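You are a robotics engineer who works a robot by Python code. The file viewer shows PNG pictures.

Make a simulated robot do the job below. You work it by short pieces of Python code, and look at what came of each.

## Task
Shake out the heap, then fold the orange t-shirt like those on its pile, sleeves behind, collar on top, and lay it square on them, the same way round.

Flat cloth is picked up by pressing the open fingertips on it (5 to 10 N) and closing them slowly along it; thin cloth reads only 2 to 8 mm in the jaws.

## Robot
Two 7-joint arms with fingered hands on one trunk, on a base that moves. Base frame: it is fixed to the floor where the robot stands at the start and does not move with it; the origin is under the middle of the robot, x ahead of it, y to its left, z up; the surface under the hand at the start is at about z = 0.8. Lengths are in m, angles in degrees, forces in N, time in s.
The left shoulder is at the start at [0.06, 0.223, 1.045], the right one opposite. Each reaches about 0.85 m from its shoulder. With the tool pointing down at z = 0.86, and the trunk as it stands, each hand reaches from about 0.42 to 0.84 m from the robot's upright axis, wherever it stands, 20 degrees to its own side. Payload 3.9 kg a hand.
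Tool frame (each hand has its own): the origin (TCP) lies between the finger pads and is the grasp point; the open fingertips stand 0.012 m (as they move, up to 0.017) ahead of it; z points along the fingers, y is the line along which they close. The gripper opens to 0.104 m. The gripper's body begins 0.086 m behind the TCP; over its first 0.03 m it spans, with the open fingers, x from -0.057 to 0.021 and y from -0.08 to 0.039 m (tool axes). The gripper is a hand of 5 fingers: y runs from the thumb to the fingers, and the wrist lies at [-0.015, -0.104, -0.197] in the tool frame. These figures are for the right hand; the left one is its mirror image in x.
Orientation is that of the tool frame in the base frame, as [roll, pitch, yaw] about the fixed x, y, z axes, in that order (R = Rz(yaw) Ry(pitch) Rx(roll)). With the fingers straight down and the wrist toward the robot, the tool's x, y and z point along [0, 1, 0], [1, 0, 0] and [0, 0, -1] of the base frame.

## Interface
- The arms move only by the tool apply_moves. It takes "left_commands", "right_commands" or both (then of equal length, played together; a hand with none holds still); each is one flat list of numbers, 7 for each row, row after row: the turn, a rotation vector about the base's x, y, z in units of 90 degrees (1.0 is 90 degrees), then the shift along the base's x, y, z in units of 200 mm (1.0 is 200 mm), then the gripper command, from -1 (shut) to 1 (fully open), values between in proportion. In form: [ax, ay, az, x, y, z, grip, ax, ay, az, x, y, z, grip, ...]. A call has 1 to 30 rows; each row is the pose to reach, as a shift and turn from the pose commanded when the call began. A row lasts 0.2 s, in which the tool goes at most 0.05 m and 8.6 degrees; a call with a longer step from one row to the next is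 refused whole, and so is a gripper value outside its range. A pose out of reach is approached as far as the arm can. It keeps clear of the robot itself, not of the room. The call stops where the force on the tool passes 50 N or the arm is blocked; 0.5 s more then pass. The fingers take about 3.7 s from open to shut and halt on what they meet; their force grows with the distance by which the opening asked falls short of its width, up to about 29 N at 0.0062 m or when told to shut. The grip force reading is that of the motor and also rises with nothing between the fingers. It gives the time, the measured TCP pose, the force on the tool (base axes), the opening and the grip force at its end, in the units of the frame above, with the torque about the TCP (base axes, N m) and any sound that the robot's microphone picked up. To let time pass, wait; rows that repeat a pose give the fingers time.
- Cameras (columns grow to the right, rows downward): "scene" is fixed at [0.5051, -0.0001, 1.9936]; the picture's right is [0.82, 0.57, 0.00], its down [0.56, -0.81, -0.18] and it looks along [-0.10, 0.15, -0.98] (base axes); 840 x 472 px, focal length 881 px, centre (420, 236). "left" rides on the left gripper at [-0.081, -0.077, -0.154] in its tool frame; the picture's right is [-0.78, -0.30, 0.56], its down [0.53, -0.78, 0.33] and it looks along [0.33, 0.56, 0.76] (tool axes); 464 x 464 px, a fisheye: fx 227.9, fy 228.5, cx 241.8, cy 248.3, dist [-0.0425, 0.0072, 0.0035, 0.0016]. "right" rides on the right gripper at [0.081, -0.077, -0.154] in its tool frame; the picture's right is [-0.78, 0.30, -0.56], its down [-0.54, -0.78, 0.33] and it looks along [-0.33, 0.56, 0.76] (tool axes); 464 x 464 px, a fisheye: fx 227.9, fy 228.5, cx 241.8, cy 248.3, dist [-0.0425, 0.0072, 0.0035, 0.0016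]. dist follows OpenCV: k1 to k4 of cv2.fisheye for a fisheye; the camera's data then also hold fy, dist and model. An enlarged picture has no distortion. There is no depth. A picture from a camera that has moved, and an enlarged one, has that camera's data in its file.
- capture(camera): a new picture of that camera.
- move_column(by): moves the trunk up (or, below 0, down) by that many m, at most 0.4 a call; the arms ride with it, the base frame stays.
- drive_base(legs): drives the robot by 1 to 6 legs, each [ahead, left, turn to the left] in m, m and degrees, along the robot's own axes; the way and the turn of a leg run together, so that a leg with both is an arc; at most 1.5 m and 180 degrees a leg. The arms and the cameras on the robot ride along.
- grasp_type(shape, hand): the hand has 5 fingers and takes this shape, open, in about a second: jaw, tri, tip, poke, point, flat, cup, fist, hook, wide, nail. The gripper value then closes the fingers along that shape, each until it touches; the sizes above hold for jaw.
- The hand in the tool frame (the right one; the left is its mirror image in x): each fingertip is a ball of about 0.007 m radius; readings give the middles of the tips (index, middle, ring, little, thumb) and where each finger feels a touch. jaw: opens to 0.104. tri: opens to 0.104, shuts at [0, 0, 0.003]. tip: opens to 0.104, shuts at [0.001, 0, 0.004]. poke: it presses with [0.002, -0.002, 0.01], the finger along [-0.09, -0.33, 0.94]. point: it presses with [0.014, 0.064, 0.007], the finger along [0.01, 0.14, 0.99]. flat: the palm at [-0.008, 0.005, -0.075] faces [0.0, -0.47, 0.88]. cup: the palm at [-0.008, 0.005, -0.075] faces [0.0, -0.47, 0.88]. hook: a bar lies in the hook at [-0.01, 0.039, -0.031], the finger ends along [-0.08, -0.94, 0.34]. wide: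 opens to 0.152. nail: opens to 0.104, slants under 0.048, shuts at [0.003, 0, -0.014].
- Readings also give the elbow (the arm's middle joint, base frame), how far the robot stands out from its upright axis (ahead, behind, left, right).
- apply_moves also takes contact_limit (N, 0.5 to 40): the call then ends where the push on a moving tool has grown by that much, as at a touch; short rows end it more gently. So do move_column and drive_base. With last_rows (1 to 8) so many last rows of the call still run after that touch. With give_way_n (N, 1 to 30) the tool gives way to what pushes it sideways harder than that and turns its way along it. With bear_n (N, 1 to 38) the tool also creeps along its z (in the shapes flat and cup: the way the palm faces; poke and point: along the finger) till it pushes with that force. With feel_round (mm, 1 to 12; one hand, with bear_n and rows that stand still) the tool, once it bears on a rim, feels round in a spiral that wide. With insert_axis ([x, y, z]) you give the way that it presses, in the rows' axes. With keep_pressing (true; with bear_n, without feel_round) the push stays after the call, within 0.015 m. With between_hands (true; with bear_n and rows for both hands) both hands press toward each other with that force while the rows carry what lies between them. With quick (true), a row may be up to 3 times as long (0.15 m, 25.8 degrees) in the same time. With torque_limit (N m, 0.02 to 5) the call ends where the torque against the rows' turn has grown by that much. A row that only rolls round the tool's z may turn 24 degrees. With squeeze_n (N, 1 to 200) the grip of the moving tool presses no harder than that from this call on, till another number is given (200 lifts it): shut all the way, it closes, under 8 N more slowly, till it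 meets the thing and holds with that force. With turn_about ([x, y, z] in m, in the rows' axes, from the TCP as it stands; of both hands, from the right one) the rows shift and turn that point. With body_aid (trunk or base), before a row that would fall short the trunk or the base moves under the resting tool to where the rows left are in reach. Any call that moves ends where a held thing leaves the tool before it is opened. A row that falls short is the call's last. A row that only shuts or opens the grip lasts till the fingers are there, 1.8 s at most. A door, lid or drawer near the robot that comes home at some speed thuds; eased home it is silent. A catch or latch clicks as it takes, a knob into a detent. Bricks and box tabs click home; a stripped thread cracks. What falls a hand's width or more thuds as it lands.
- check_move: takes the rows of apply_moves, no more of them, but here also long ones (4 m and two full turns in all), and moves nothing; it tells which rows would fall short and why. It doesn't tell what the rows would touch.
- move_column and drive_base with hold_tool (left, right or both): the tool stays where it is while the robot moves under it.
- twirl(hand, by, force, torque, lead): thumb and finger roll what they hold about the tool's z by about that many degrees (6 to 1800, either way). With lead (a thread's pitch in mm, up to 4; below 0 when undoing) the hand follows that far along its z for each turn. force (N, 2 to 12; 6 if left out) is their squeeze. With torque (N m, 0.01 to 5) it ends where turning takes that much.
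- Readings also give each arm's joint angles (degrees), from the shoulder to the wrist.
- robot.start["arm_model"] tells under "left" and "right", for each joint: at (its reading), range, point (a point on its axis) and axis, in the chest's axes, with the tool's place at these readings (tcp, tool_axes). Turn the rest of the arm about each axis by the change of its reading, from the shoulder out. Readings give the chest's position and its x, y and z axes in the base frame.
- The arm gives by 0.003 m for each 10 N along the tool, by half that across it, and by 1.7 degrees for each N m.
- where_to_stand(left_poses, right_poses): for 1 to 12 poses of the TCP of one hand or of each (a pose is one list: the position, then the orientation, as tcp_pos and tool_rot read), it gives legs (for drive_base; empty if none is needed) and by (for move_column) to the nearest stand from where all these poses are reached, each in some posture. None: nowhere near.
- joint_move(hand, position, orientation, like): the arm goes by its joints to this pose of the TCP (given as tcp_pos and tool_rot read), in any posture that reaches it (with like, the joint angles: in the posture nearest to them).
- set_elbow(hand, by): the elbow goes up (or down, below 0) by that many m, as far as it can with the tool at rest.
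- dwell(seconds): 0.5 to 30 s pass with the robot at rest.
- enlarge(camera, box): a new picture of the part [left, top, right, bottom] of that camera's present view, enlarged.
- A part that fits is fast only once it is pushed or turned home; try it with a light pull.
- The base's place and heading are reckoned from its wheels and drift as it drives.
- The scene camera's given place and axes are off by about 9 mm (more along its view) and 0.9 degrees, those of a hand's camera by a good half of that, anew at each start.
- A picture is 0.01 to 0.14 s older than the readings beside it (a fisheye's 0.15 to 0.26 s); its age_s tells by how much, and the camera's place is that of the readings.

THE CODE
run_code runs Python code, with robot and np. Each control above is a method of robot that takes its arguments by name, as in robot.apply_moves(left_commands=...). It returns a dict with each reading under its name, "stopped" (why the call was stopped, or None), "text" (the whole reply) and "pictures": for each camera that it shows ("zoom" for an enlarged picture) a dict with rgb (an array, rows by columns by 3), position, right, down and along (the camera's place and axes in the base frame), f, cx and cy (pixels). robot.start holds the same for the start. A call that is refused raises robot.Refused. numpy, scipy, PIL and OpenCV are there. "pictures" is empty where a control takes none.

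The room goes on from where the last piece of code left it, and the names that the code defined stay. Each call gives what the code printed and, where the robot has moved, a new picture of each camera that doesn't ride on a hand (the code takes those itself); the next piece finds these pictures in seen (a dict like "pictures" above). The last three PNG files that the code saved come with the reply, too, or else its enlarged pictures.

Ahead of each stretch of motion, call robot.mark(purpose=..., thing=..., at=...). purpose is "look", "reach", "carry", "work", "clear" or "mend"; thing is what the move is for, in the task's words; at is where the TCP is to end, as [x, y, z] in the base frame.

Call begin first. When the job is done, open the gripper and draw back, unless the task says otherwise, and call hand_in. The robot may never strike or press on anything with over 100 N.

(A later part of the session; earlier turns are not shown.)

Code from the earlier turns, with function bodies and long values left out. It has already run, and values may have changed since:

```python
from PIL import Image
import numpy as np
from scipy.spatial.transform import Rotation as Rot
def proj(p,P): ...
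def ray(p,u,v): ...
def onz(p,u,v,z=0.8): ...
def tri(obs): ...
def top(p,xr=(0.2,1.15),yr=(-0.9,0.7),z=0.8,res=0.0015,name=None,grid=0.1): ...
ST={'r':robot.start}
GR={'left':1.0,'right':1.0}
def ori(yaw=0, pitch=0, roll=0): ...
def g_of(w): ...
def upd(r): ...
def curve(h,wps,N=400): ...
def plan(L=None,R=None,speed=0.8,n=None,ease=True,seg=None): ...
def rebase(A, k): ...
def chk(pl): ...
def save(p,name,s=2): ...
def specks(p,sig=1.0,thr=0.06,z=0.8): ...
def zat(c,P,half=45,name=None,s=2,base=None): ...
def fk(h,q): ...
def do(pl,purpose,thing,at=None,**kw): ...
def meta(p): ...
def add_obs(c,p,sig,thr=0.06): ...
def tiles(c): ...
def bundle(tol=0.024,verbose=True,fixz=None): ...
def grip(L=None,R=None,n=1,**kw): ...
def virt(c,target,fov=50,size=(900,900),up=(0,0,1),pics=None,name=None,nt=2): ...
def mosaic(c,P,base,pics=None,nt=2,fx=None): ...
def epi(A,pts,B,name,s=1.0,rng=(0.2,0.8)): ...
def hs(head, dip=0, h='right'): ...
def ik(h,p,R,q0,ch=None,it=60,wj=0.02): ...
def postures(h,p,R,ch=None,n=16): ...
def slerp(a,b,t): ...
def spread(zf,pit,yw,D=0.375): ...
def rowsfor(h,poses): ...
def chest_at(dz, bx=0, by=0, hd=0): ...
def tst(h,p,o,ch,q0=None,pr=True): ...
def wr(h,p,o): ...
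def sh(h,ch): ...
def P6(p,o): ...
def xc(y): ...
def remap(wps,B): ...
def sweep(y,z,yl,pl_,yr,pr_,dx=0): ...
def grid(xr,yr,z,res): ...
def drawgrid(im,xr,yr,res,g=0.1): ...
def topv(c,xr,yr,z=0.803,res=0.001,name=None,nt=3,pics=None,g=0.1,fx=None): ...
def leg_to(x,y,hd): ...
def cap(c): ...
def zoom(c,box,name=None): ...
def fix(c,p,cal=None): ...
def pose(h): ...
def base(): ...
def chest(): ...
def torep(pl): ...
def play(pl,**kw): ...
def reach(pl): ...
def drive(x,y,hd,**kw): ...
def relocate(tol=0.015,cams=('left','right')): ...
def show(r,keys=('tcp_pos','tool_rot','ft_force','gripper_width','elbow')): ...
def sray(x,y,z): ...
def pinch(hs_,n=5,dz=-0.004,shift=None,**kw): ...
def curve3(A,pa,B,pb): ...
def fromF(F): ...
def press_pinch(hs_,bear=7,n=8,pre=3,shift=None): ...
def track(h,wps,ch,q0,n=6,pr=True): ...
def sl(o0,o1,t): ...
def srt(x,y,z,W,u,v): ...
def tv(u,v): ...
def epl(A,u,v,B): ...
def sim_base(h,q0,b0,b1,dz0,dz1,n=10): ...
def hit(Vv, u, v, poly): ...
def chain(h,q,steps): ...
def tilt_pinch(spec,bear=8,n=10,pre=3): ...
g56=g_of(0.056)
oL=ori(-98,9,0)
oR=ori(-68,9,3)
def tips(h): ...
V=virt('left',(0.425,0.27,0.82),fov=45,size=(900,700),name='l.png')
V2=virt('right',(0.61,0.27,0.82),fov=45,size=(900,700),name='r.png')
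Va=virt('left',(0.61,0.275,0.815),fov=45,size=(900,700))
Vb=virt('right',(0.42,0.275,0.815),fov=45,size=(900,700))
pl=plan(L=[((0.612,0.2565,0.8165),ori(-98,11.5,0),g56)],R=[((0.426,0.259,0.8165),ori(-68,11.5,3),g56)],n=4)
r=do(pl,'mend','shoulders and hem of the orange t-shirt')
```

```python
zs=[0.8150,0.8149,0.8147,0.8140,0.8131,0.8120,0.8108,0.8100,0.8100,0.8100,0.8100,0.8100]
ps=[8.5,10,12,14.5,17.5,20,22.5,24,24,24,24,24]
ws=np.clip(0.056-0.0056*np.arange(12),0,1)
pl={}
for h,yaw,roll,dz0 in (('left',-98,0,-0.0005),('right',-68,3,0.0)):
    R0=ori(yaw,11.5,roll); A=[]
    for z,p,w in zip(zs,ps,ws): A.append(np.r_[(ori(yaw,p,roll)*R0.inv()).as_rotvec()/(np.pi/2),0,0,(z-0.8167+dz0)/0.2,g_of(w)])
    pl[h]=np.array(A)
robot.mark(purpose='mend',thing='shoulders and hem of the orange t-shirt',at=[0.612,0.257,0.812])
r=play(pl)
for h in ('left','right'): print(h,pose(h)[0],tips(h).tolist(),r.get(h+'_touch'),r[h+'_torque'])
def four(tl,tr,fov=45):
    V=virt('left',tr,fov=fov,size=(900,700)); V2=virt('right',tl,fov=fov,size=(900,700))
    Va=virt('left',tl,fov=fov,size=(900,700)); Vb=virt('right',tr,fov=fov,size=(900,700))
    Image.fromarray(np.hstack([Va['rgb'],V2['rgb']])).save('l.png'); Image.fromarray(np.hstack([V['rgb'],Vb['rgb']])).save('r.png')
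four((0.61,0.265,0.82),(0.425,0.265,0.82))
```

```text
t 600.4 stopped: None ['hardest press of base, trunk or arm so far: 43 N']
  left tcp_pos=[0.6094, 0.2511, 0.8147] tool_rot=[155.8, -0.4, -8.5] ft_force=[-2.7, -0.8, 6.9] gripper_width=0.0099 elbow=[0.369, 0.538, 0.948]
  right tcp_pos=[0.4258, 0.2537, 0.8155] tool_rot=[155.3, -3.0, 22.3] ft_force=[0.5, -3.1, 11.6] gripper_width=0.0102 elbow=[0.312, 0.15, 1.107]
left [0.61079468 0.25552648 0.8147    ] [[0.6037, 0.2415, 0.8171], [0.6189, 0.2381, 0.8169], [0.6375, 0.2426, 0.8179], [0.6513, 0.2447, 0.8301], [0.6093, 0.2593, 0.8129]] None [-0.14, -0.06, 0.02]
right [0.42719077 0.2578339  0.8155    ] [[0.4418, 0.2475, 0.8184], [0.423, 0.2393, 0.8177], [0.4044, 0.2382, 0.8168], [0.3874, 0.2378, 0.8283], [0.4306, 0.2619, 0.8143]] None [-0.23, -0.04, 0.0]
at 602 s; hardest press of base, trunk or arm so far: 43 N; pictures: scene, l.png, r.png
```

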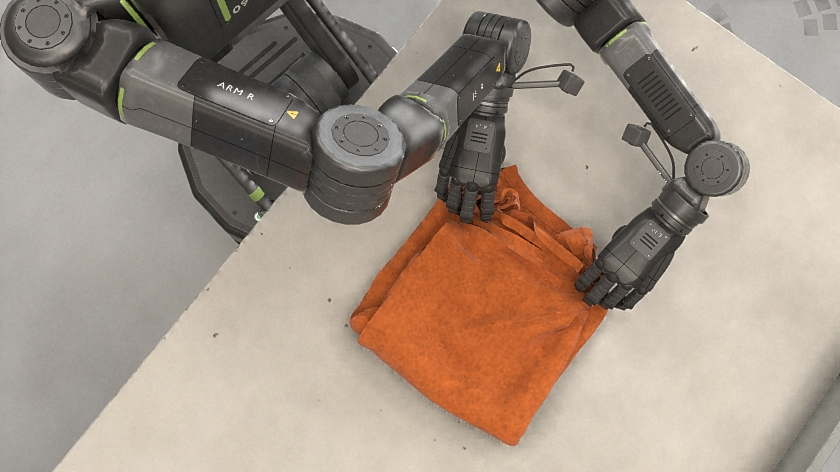

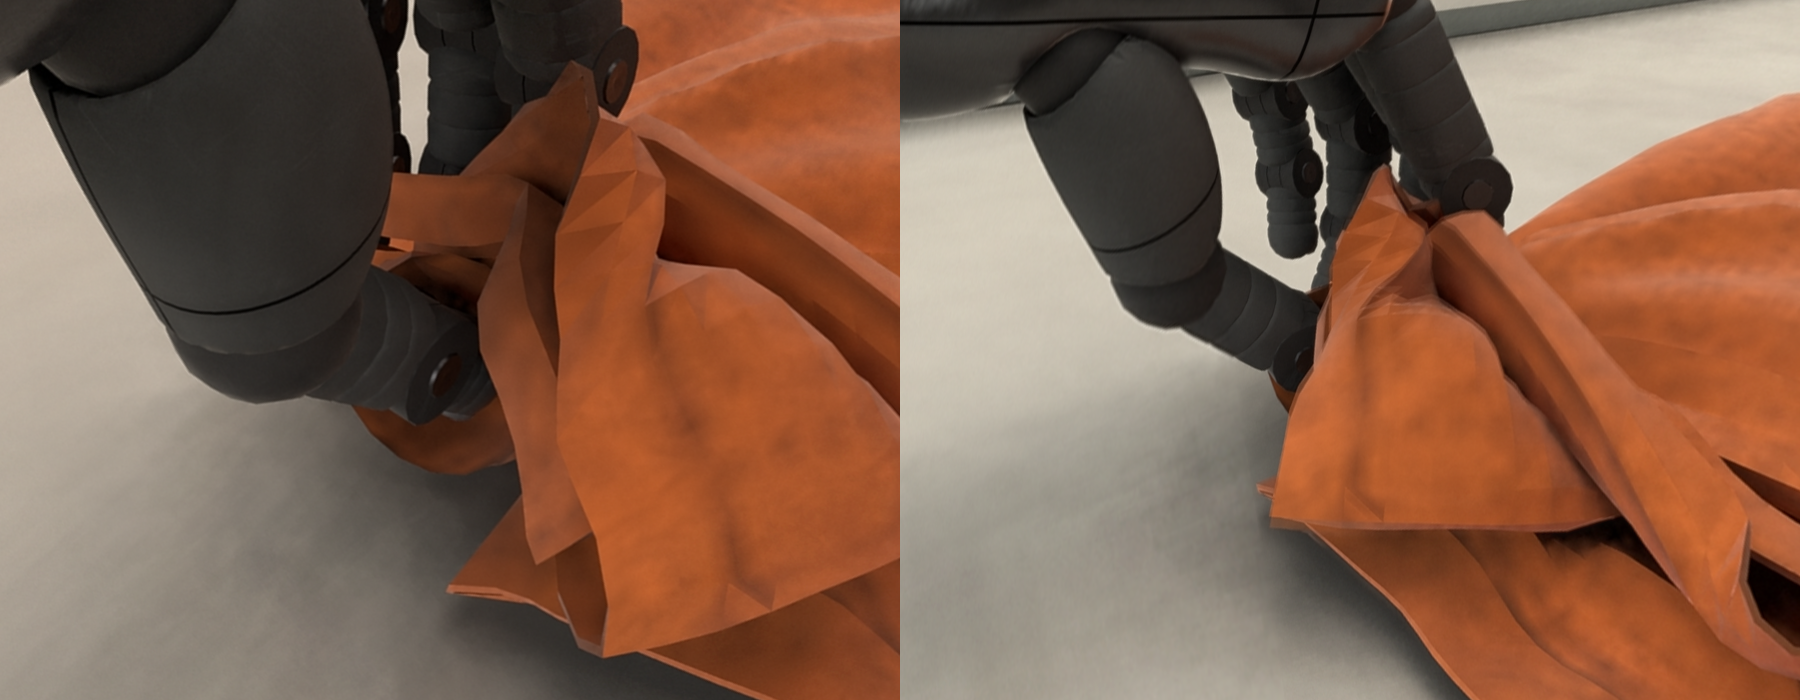

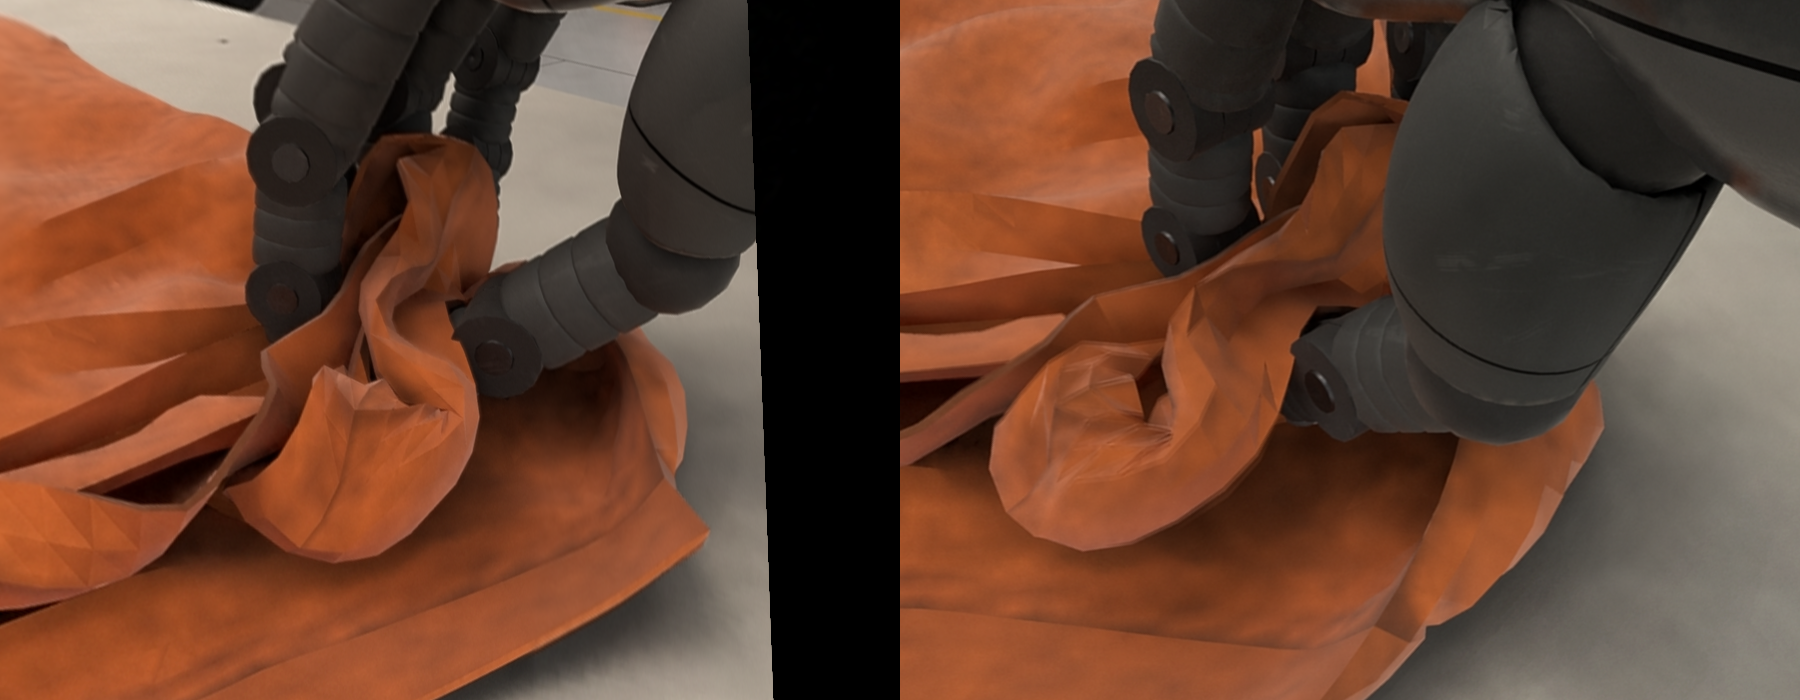

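```python
b=topv('left',(0.35,0.66),(0.20,0.38),z=0.808,res=0.0003,name='l.png',g=0.02)
c=topv('right',(0.35,0.66),(0.20,0.38),z=0.808,res=0.0003,name='r.png',g=0.02)
Image.fromarray(np.hstack([np.array(Image.open('l.png')),np.array(Image.open('r.png'))])).save('l.png')
a=topv('scene',(0.33,0.70),(-0.08,0.38),z=0.815,res=0.0005,name='r.png',g=0.05)
```

```text
at 604 s; hardest press of base, trunk or arm so far: 43 N; pictures: l.png, r.png
```

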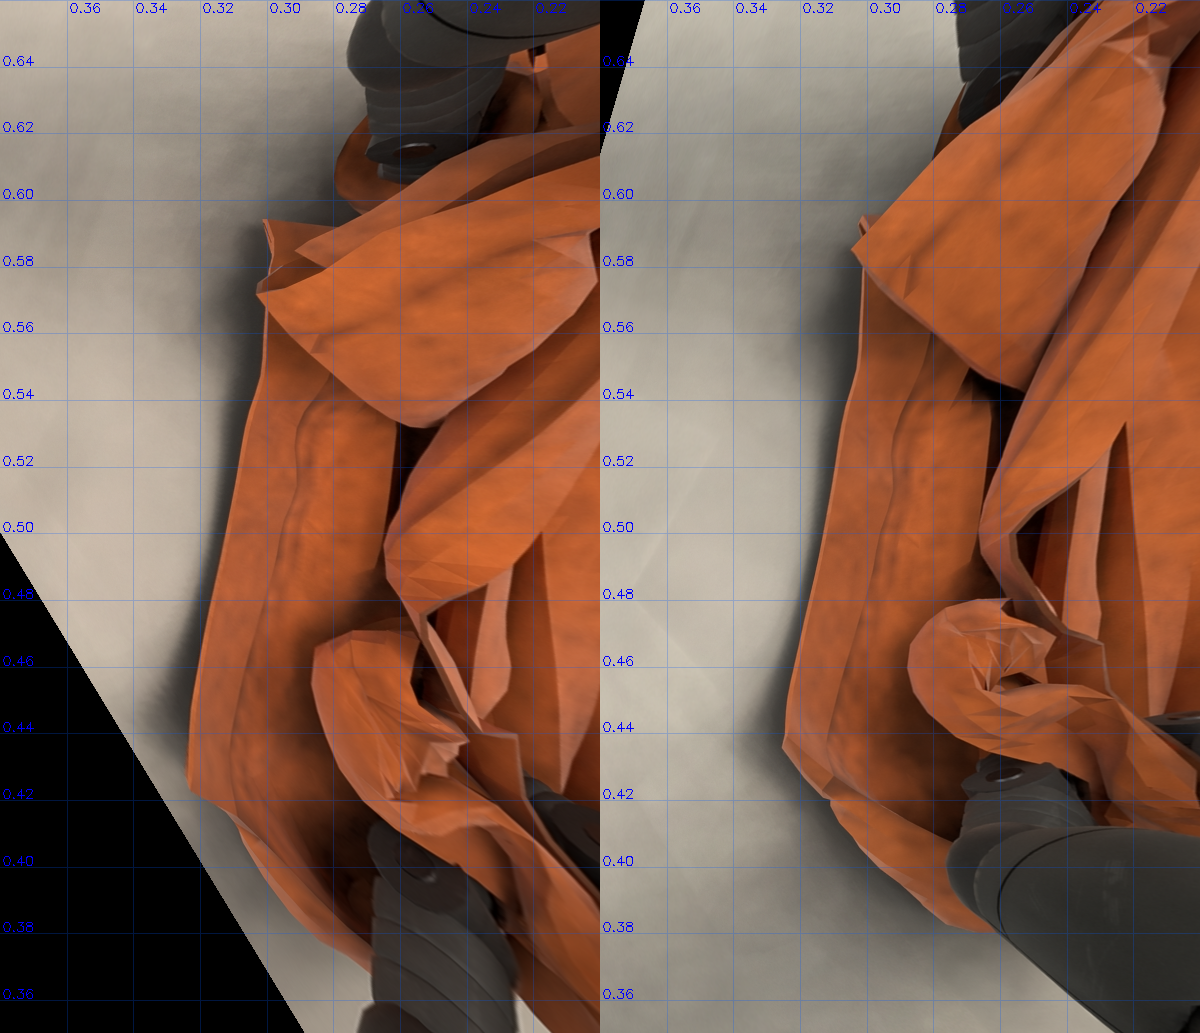

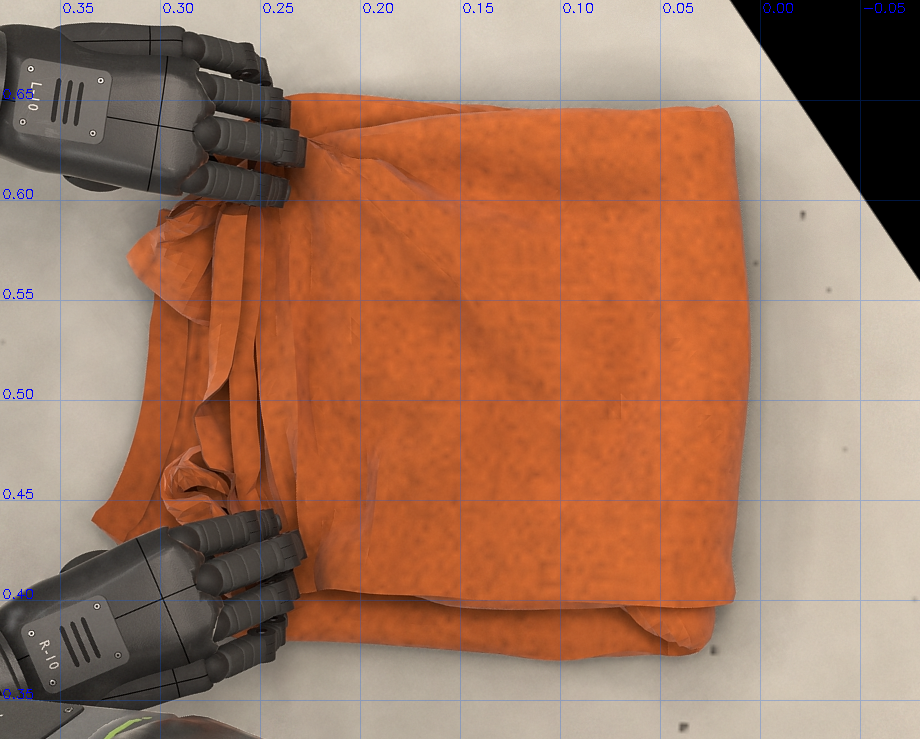

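```python
pl=plan(R=[((0.427,0.2635,0.8275),ori(-68,15,3),g56)],n=11,ease=False)
r=do(pl,'mend','shoulder and hem of the orange t-shirt')
print(tips('right').tolist())
V=virt('left',(0.425,0.275,0.82),fov=45,size=(900,700)); Vb=virt('right',(0.425,0.275,0.82),fov=45,size=(900,700))
Image.fromarray(np.hstack([V['rgb'],Vb['rgb']])).save('r.png')
```

```text
t 606.8 stopped: None ['hardest press of base, trunk or arm so far: 43 N']
  left tcp_pos=[0.6095, 0.2514, 0.8151] tool_rot=[155.8, -0.4, -8.5] ft_force=[-3.2, -0.1, 8.1] gripper_width=0.0081 elbow=[0.369, 0.539, 0.946]
  right tcp_pos=[0.4249, 0.2613, 0.8225] tool_rot=[165.8, -2.6, 21.8] ft_force=[1.6, -0.3, 1.4] gripper_width=0.0552 elbow=[0.317, 0.11, 1.098]
[[0.4443, 0.2361, 0.8272], [0.4285, 0.2283, 0.8264], [0.4122, 0.224, 0.8299], [0.3983, 0.2177, 0.8409], [0.4153, 0.2983, 0.8107]]
at 607 s; hardest press of base, trunk or arm so far: 43 N; pictures: scene, r.png
```

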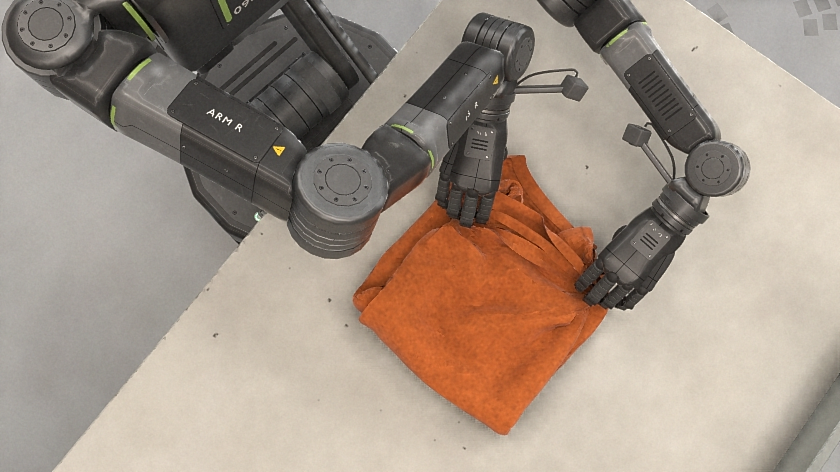

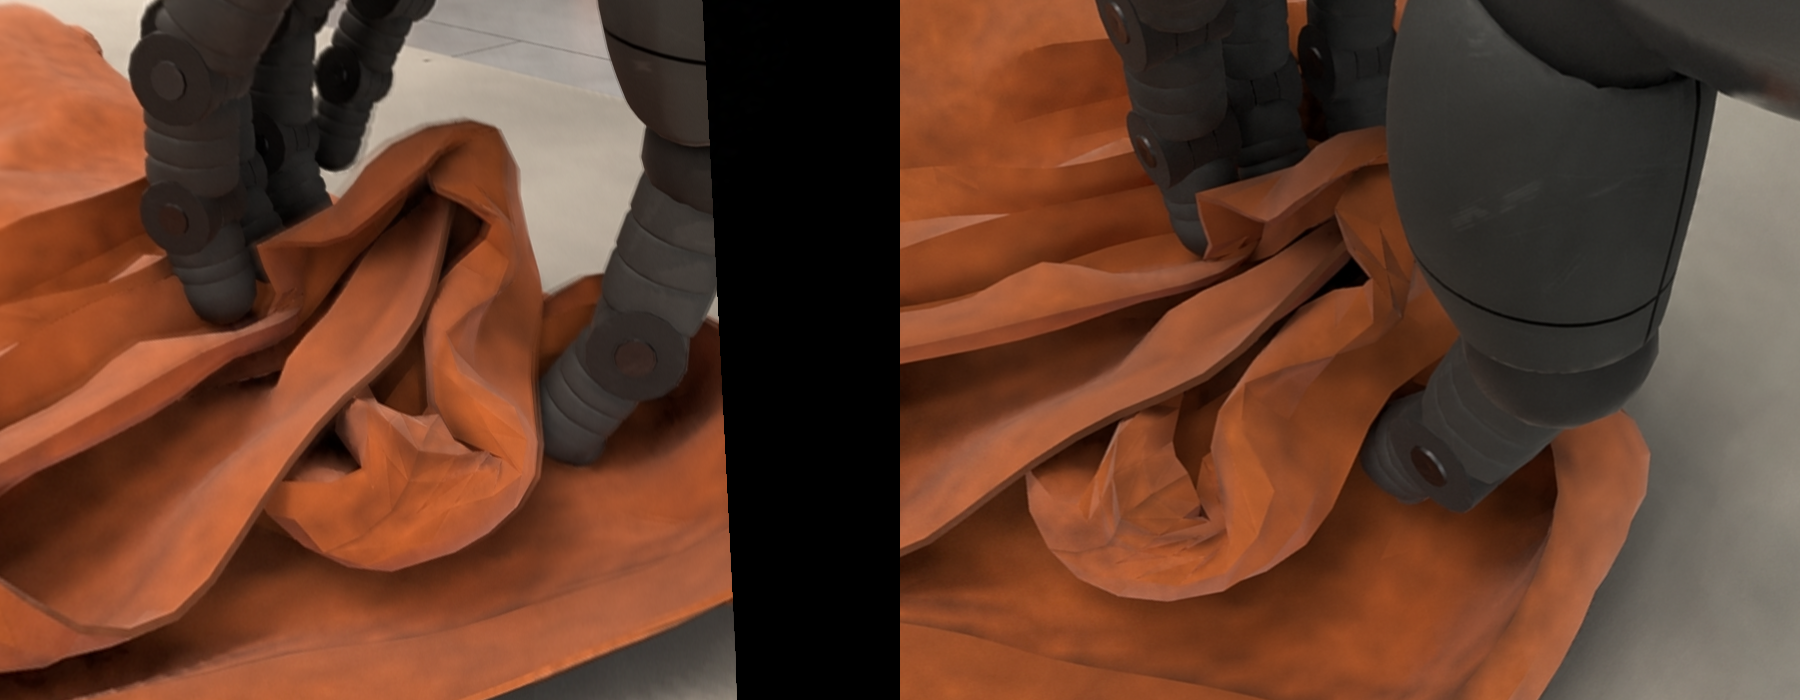

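```python
b=topv('left',(0.35,0.66),(0.20,0.38),z=0.808,res=0.0003,name='l.png',g=0.02)
c=topv('right',(0.35,0.66),(0.20,0.38),z=0.808,res=0.0003,name='r.png',g=0.02)
Image.fromarray(np.hstack([np.array(Image.open('l.png')),np.array(Image.open('r.png'))])).save('l.png')
a=topv('scene',(0.33,0.70),(-0.04,0.40),z=0.815,res=0.0005,name='r.png',g=0.05)
```

```text
at 611 s; hardest press of base, trunk or arm so far: 43 N; pictures: l.png, r.png
```

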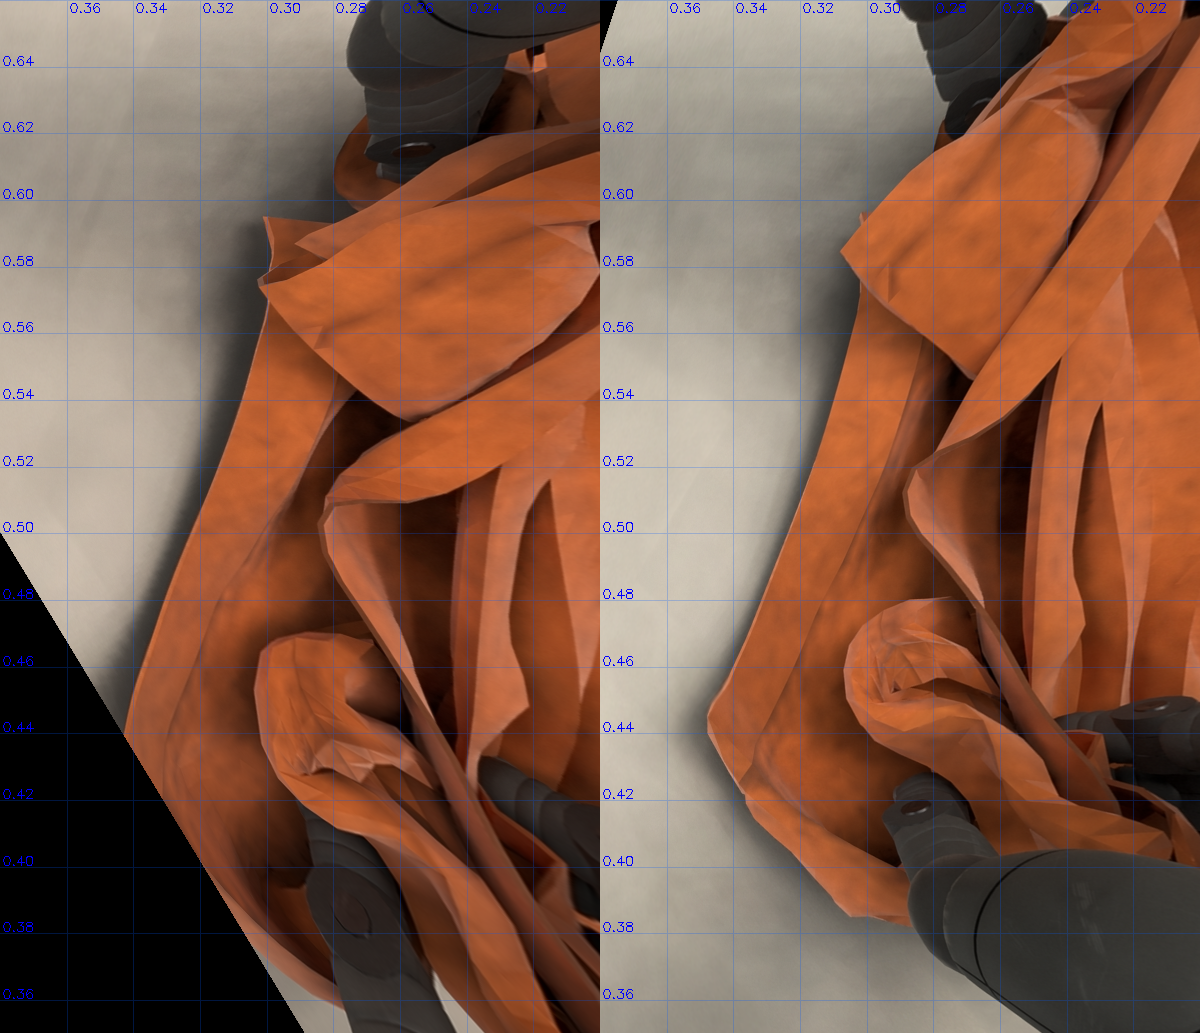

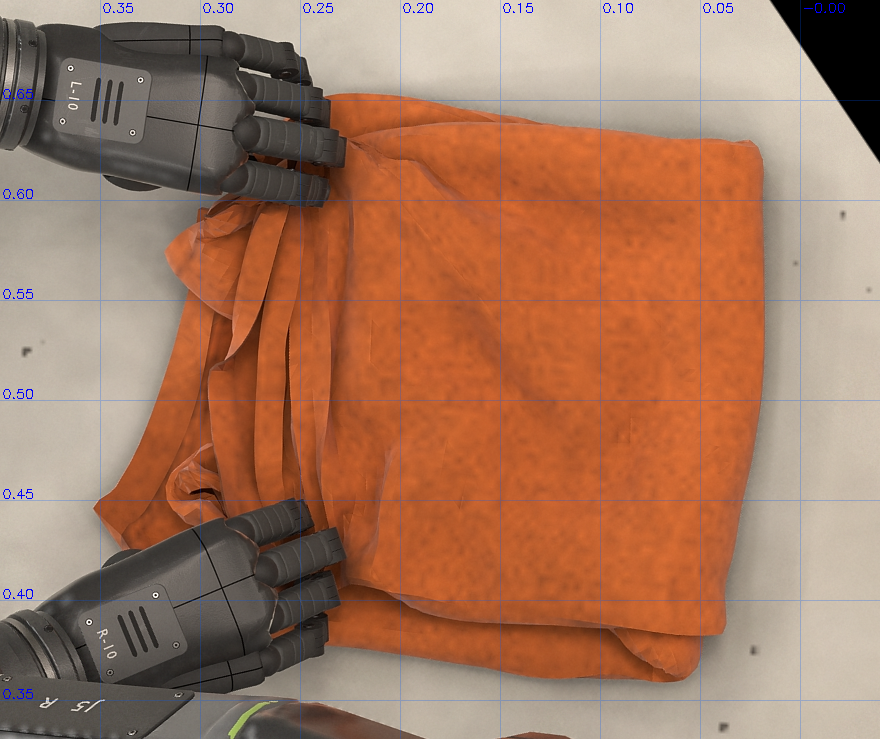

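```python
R0=ori(-68,15,3)
A=[np.r_[(ori(-68,p,3)*R0.inv()).as_rotvec()/(np.pi/2),0,dy/0.2,dz/0.2,g56] for p,dy,dz in ((15,0.003,0.005),(14,0.012,0.005),(13,0.016,0.001),(13,0.016,-0.0046))]
robot.mark(purpose='mend',thing='shoulder and hem of the orange t-shirt',at=[0.427,0.27,0.812])
r=play({'right':np.array(A)}); print(tips('right').tolist(),r['right_torque'])
```

```text
t 612.8 stopped: None ['hardest press of base, trunk or arm so far: 43 N']
  left tcp_pos=[0.6095, 0.2513, 0.8151] tool_rot=[155.8, -0.4, -8.5] ft_force=[-2.3, 0.0, 7.8] gripper_width=0.0081 elbow=[0.369, 0.538, 0.947]
  right tcp_pos=[0.4243, 0.2766, 0.8194] tool_rot=[167.4, -2.5, 21.6] ft_force=[0.6, -1.4, 4.1] gripper_width=0.0167 elbow=[0.316, 0.118, 1.089]
[[0.4364, 0.2692, 0.818], [0.4213, 0.2622, 0.8176], [0.4027, 0.2627, 0.82], [0.3878, 0.2579, 0.8307], [0.4194, 0.298, 0.8115]] [-0.06, -0.03, 0.01]
at 613 s; hardest press of base, trunk or arm so far: 43 N; pictures: scene
```

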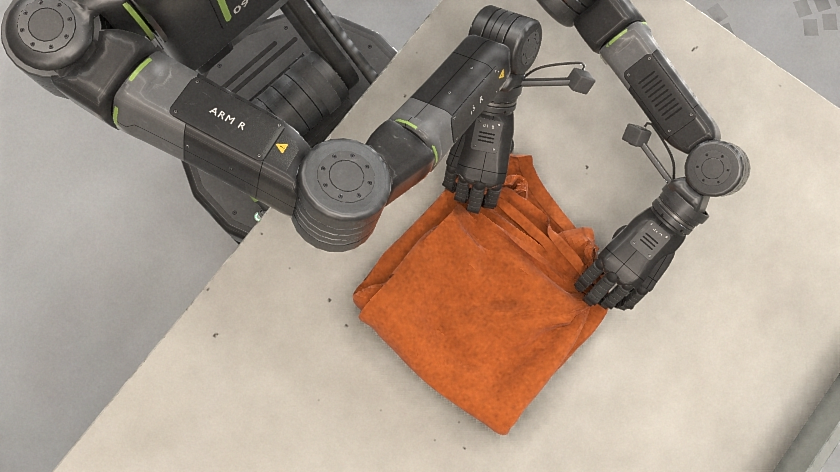

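```python
print(GR,g56,r['right_finger_force'],r['right_fingertips'])
r=upd(robot.dwell(seconds=0.5)); show(r); print(tips('right').tolist(),r['right_torque'],r['right_finger_force'])
V=virt('left',(0.425,0.29,0.82),fov=45,size=(900,700)); Vb=virt('right',(0.425,0.29,0.82),fov=45,size=(900,700))
Image.fromarray(np.hstack([V['rgb'],Vb['rgb']])).save('r.png')
```

```text
{'left': -1.0, 'right': 0.0769230769230771} 0.0769230769230771 0.3 [[0.0057, 0.014, 0.0048], [-0.011, 0.0149, 0.0047], [-0.028, 0.0085, 0.0], [-0.0431, 0.0099, -0.0113], [0.0002, -0.0196, 0.0037]]
t 614.9 stopped: None ['hardest press of base, trunk or arm so far: 43 N']
  left tcp_pos=[0.6097, 0.2513, 0.8151] tool_rot=[155.8, -0.4, -8.5] ft_force=[-2.8, 0.1, 8.0] gripper_width=0.0081 elbow=[0.369, 0.538, 0.947]
  right tcp_pos=[0.4246, 0.2764, 0.8196] tool_rot=[167.3, -2.5, 21.6] ft_force=[0.8, -2.0, 4.6] gripper_width=0.0124 elbow=[0.316, 0.119, 1.089]
[[0.4363, 0.2696, 0.8174], [0.4208, 0.2634, 0.8175], [0.4015, 0.2655, 0.8188], [0.3869, 0.2597, 0.831], [0.42, 0.2966, 0.8127]] [-0.1, -0.03, 0.0] 0.8
at 615 s; hardest press of base, trunk or arm so far: 43 N; pictures: scene, r.png
```

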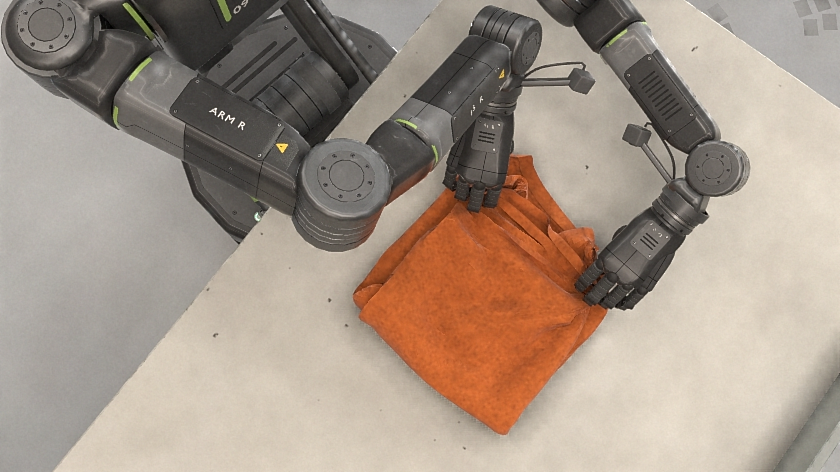

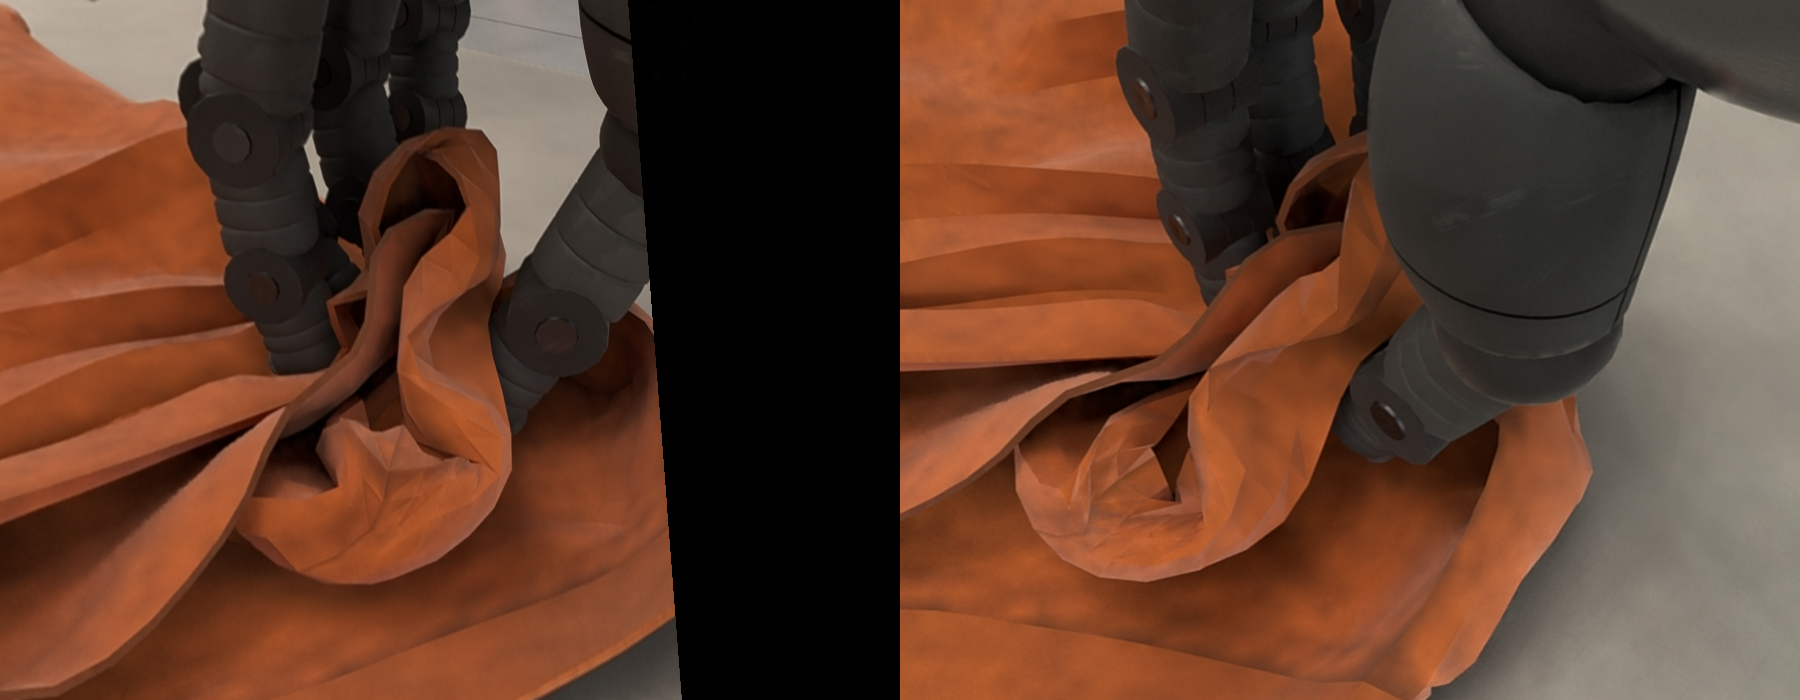

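```python
R0=ori(-68,13,3)
A=[np.r_[0,0,0,0,0,dz/0.2,g_of(w)] for dz,w in ((0.006,0.06),(0.012,0.06),(0.013,0.06),(0.013,0.06),(0.013,0.06),(0.013,0.06),(0.013,0.06),(0.013,0.06),(0.013,0.06))]
robot.mark(purpose='mend',thing='shoulder and hem of the orange t-shirt',at=[0.426,0.28,0.831])
r=play({'right':np.array(A)}); print(tips('right').tolist(),r['right_torque'],r['right_finger_force'],pose('right')[0])
V=virt('left',(0.425,0.29,0.82),fov=45,size=(900,700)); Vb=virt('right',(0.425,0.29,0.82),fov=45,size=(900,700))
Image.fromarray(np.hstack([V['rgb'],Vb['rgb']])).save('r.png')
c=topv('right',(0.35,0.56),(0.20,0.38),z=0.808,res=0.0003,name='l.png',g=0.02)
```

```text
t 616.7 stopped: None ['hardest press of base, trunk or arm so far: 43 N']
  left tcp_pos=[0.6097, 0.2513, 0.8151] tool_rot=[155.8, -0.4, -8.5] ft_force=[-2.7, -0.1, 7.7] gripper_width=0.0081 elbow=[0.369, 0.538, 0.947]
  right tcp_pos=[0.424, 0.2768, 0.8303] tool_rot=[167.5, -2.5, 21.7] ft_force=[0.3, -0.2, -0.3] gripper_width=0.0608 elbow=[0.317, 0.118, 1.1]
[[0.4443, 0.2488, 0.835], [0.4289, 0.2422, 0.8345], [0.4125, 0.2375, 0.8369], [0.3991, 0.2311, 0.8487], [0.4125, 0.3149, 0.8189]] [-0.01, 0.01, -0.01] 0.0 [0.42535396 0.280931   0.8303    ]
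at 617 s; hardest press of base, trunk or arm so far: 43 N; pictures: scene, r.png, l.png
```

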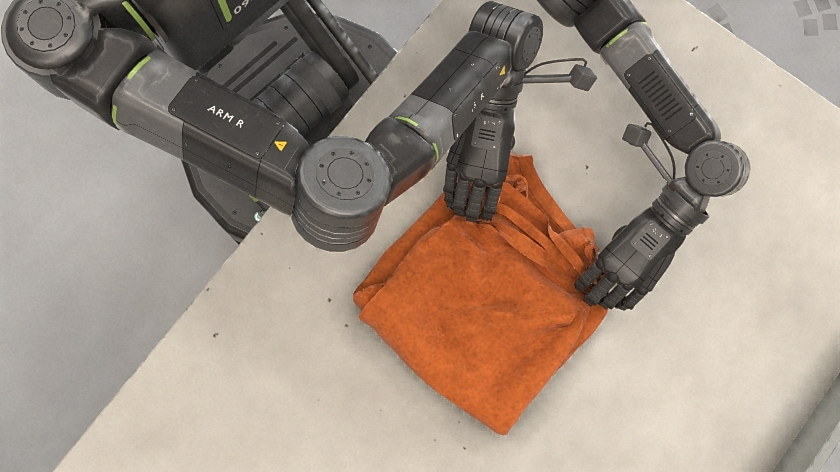

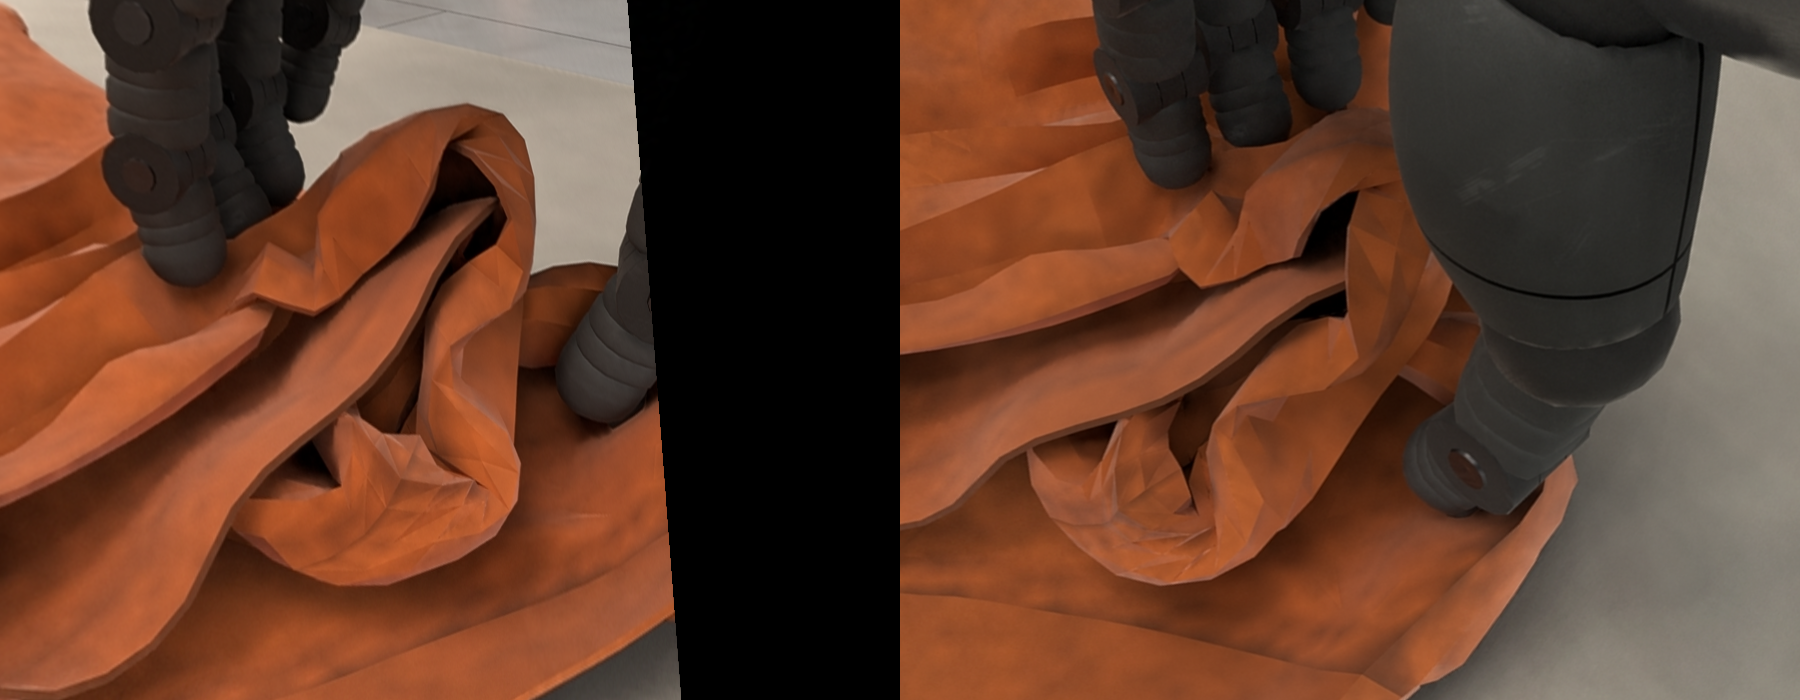

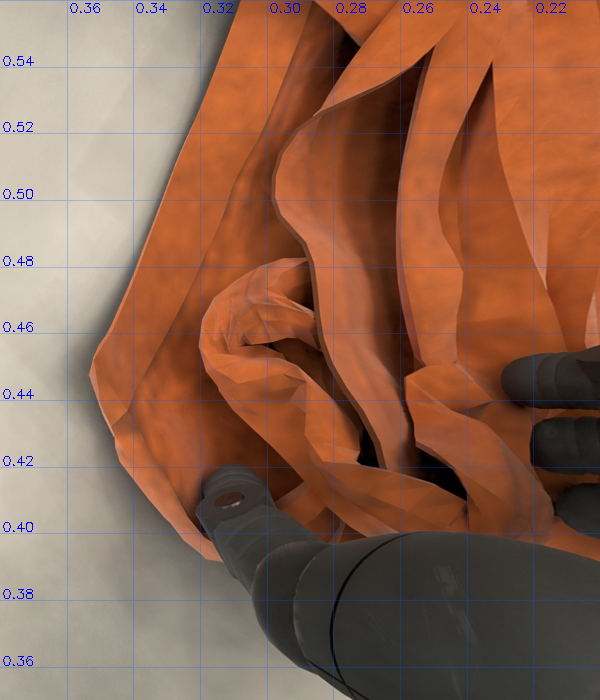

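```python
R0=ori(-68,13,3); fw=Rot.from_euler('z',-68,degrees=True).apply([1,0,0]); g60=g_of(0.06)
A=[np.r_[0,0,0,0.002*k/0.2,-0.002*k/0.2,dz/0.2,g60] for k,dz in ((0.5,-0.004),(1,-0.009),(1,-0.012),(1,-0.012))]
zs=[0.8177,0.8175,0.8167,0.8153,0.8138,0.8121,0.8097,0.8081,0.8081,0.8081,0.8081,0.8081]
ps=[14,16,18.5,21.5,24.5,27,29.5,31,31,31,31,31]
for i,(z,p) in enumerate(zip(zs,ps)):
    t=min(1,(i+1)/8); d=np.array([0.002,-0.002,0])+fw*0.008*t
    A.append(np.r_[(ori(-68,p,3)*R0.inv()).as_rotvec()/(np.pi/2),d[0]/0.2,d[1]/0.2,(z-0.8180-0.012)/0.2,g_of(max(0,0.06-0.0056*(i+1)))])
pl={'right':np.array(A)}; print(reach(pl))
robot.mark(purpose='mend',thing='shoulder and hem of the orange t-shirt',at=[0.43,0.272,0.812])
r=play(pl); print(tips('right').tolist(),r['right_torque'],r['right_finger_force'],pose('right')[0])
V=virt('left',(0.425,0.28,0.82),fov=45,size=(900,700)); Vb=virt('right',(0.425,0.28,0.82),fov=45,size=(900,700))
Image.fromarray(np.hstack([V['rgb'],Vb['rgb']])).save('r.png')
c=topv('right',(0.35,0.66),(0.20,0.38),z=0.808,res=0.0003,name='l.png',g=0.02)
```

```text
(False, 'right hand would fall short: row 11, 12, 13, 14, 15, 16 (row 11: joint 2, 6 at its end (1 is at the shoulder); short by 0.003 m and 4.0 degrees; no clear posture reaches the last pose from here; it does with the base 0.071 m ahead and 0.071 to the left; it does with the tool turned by [14.0, 6.0, 1.0] degrees about the base axes; with body_aid the robot looks for a place from which the rows are in reach)')
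t 619.4 stopped: None ['right hand out of reach, approached as far as the arm can: row 11 (row 11: joint 2, 6 at its end (1 is at the shoulder); short by 0.003 m and 4.0 degrees)', 'hardest press of base, trunk or arm so far: 43 N']
  left tcp_pos=[0.6098, 0.2511, 0.8151] tool_rot=[155.8, -0.4, -8.5] ft_force=[-2.7, 0.2, 8.4] gripper_width=0.0081 elbow=[0.369, 0.538, 0.947]
  right tcp_pos=[0.4292, 0.2671, 0.8147] tool_rot=[155.2, -3.2, 21.8] ft_force=[0.1, -0.6, 4.9] gripper_width=0.0223 elbow=[0.309, 0.163, 1.103]
[[0.4423, 0.2594, 0.8185], [0.427, 0.2512, 0.8197], [0.4102, 0.2477, 0.8192], [0.3938, 0.2449, 0.8301], [0.4306, 0.2778, 0.8138]] [-0.1, -0.05, 0.05] 17.4 [0.43056942 0.2712393  0.8147    ]
at 620 s; hardest press of base, trunk or arm so far: 43 N; pictures: scene, r.png, l.png
```

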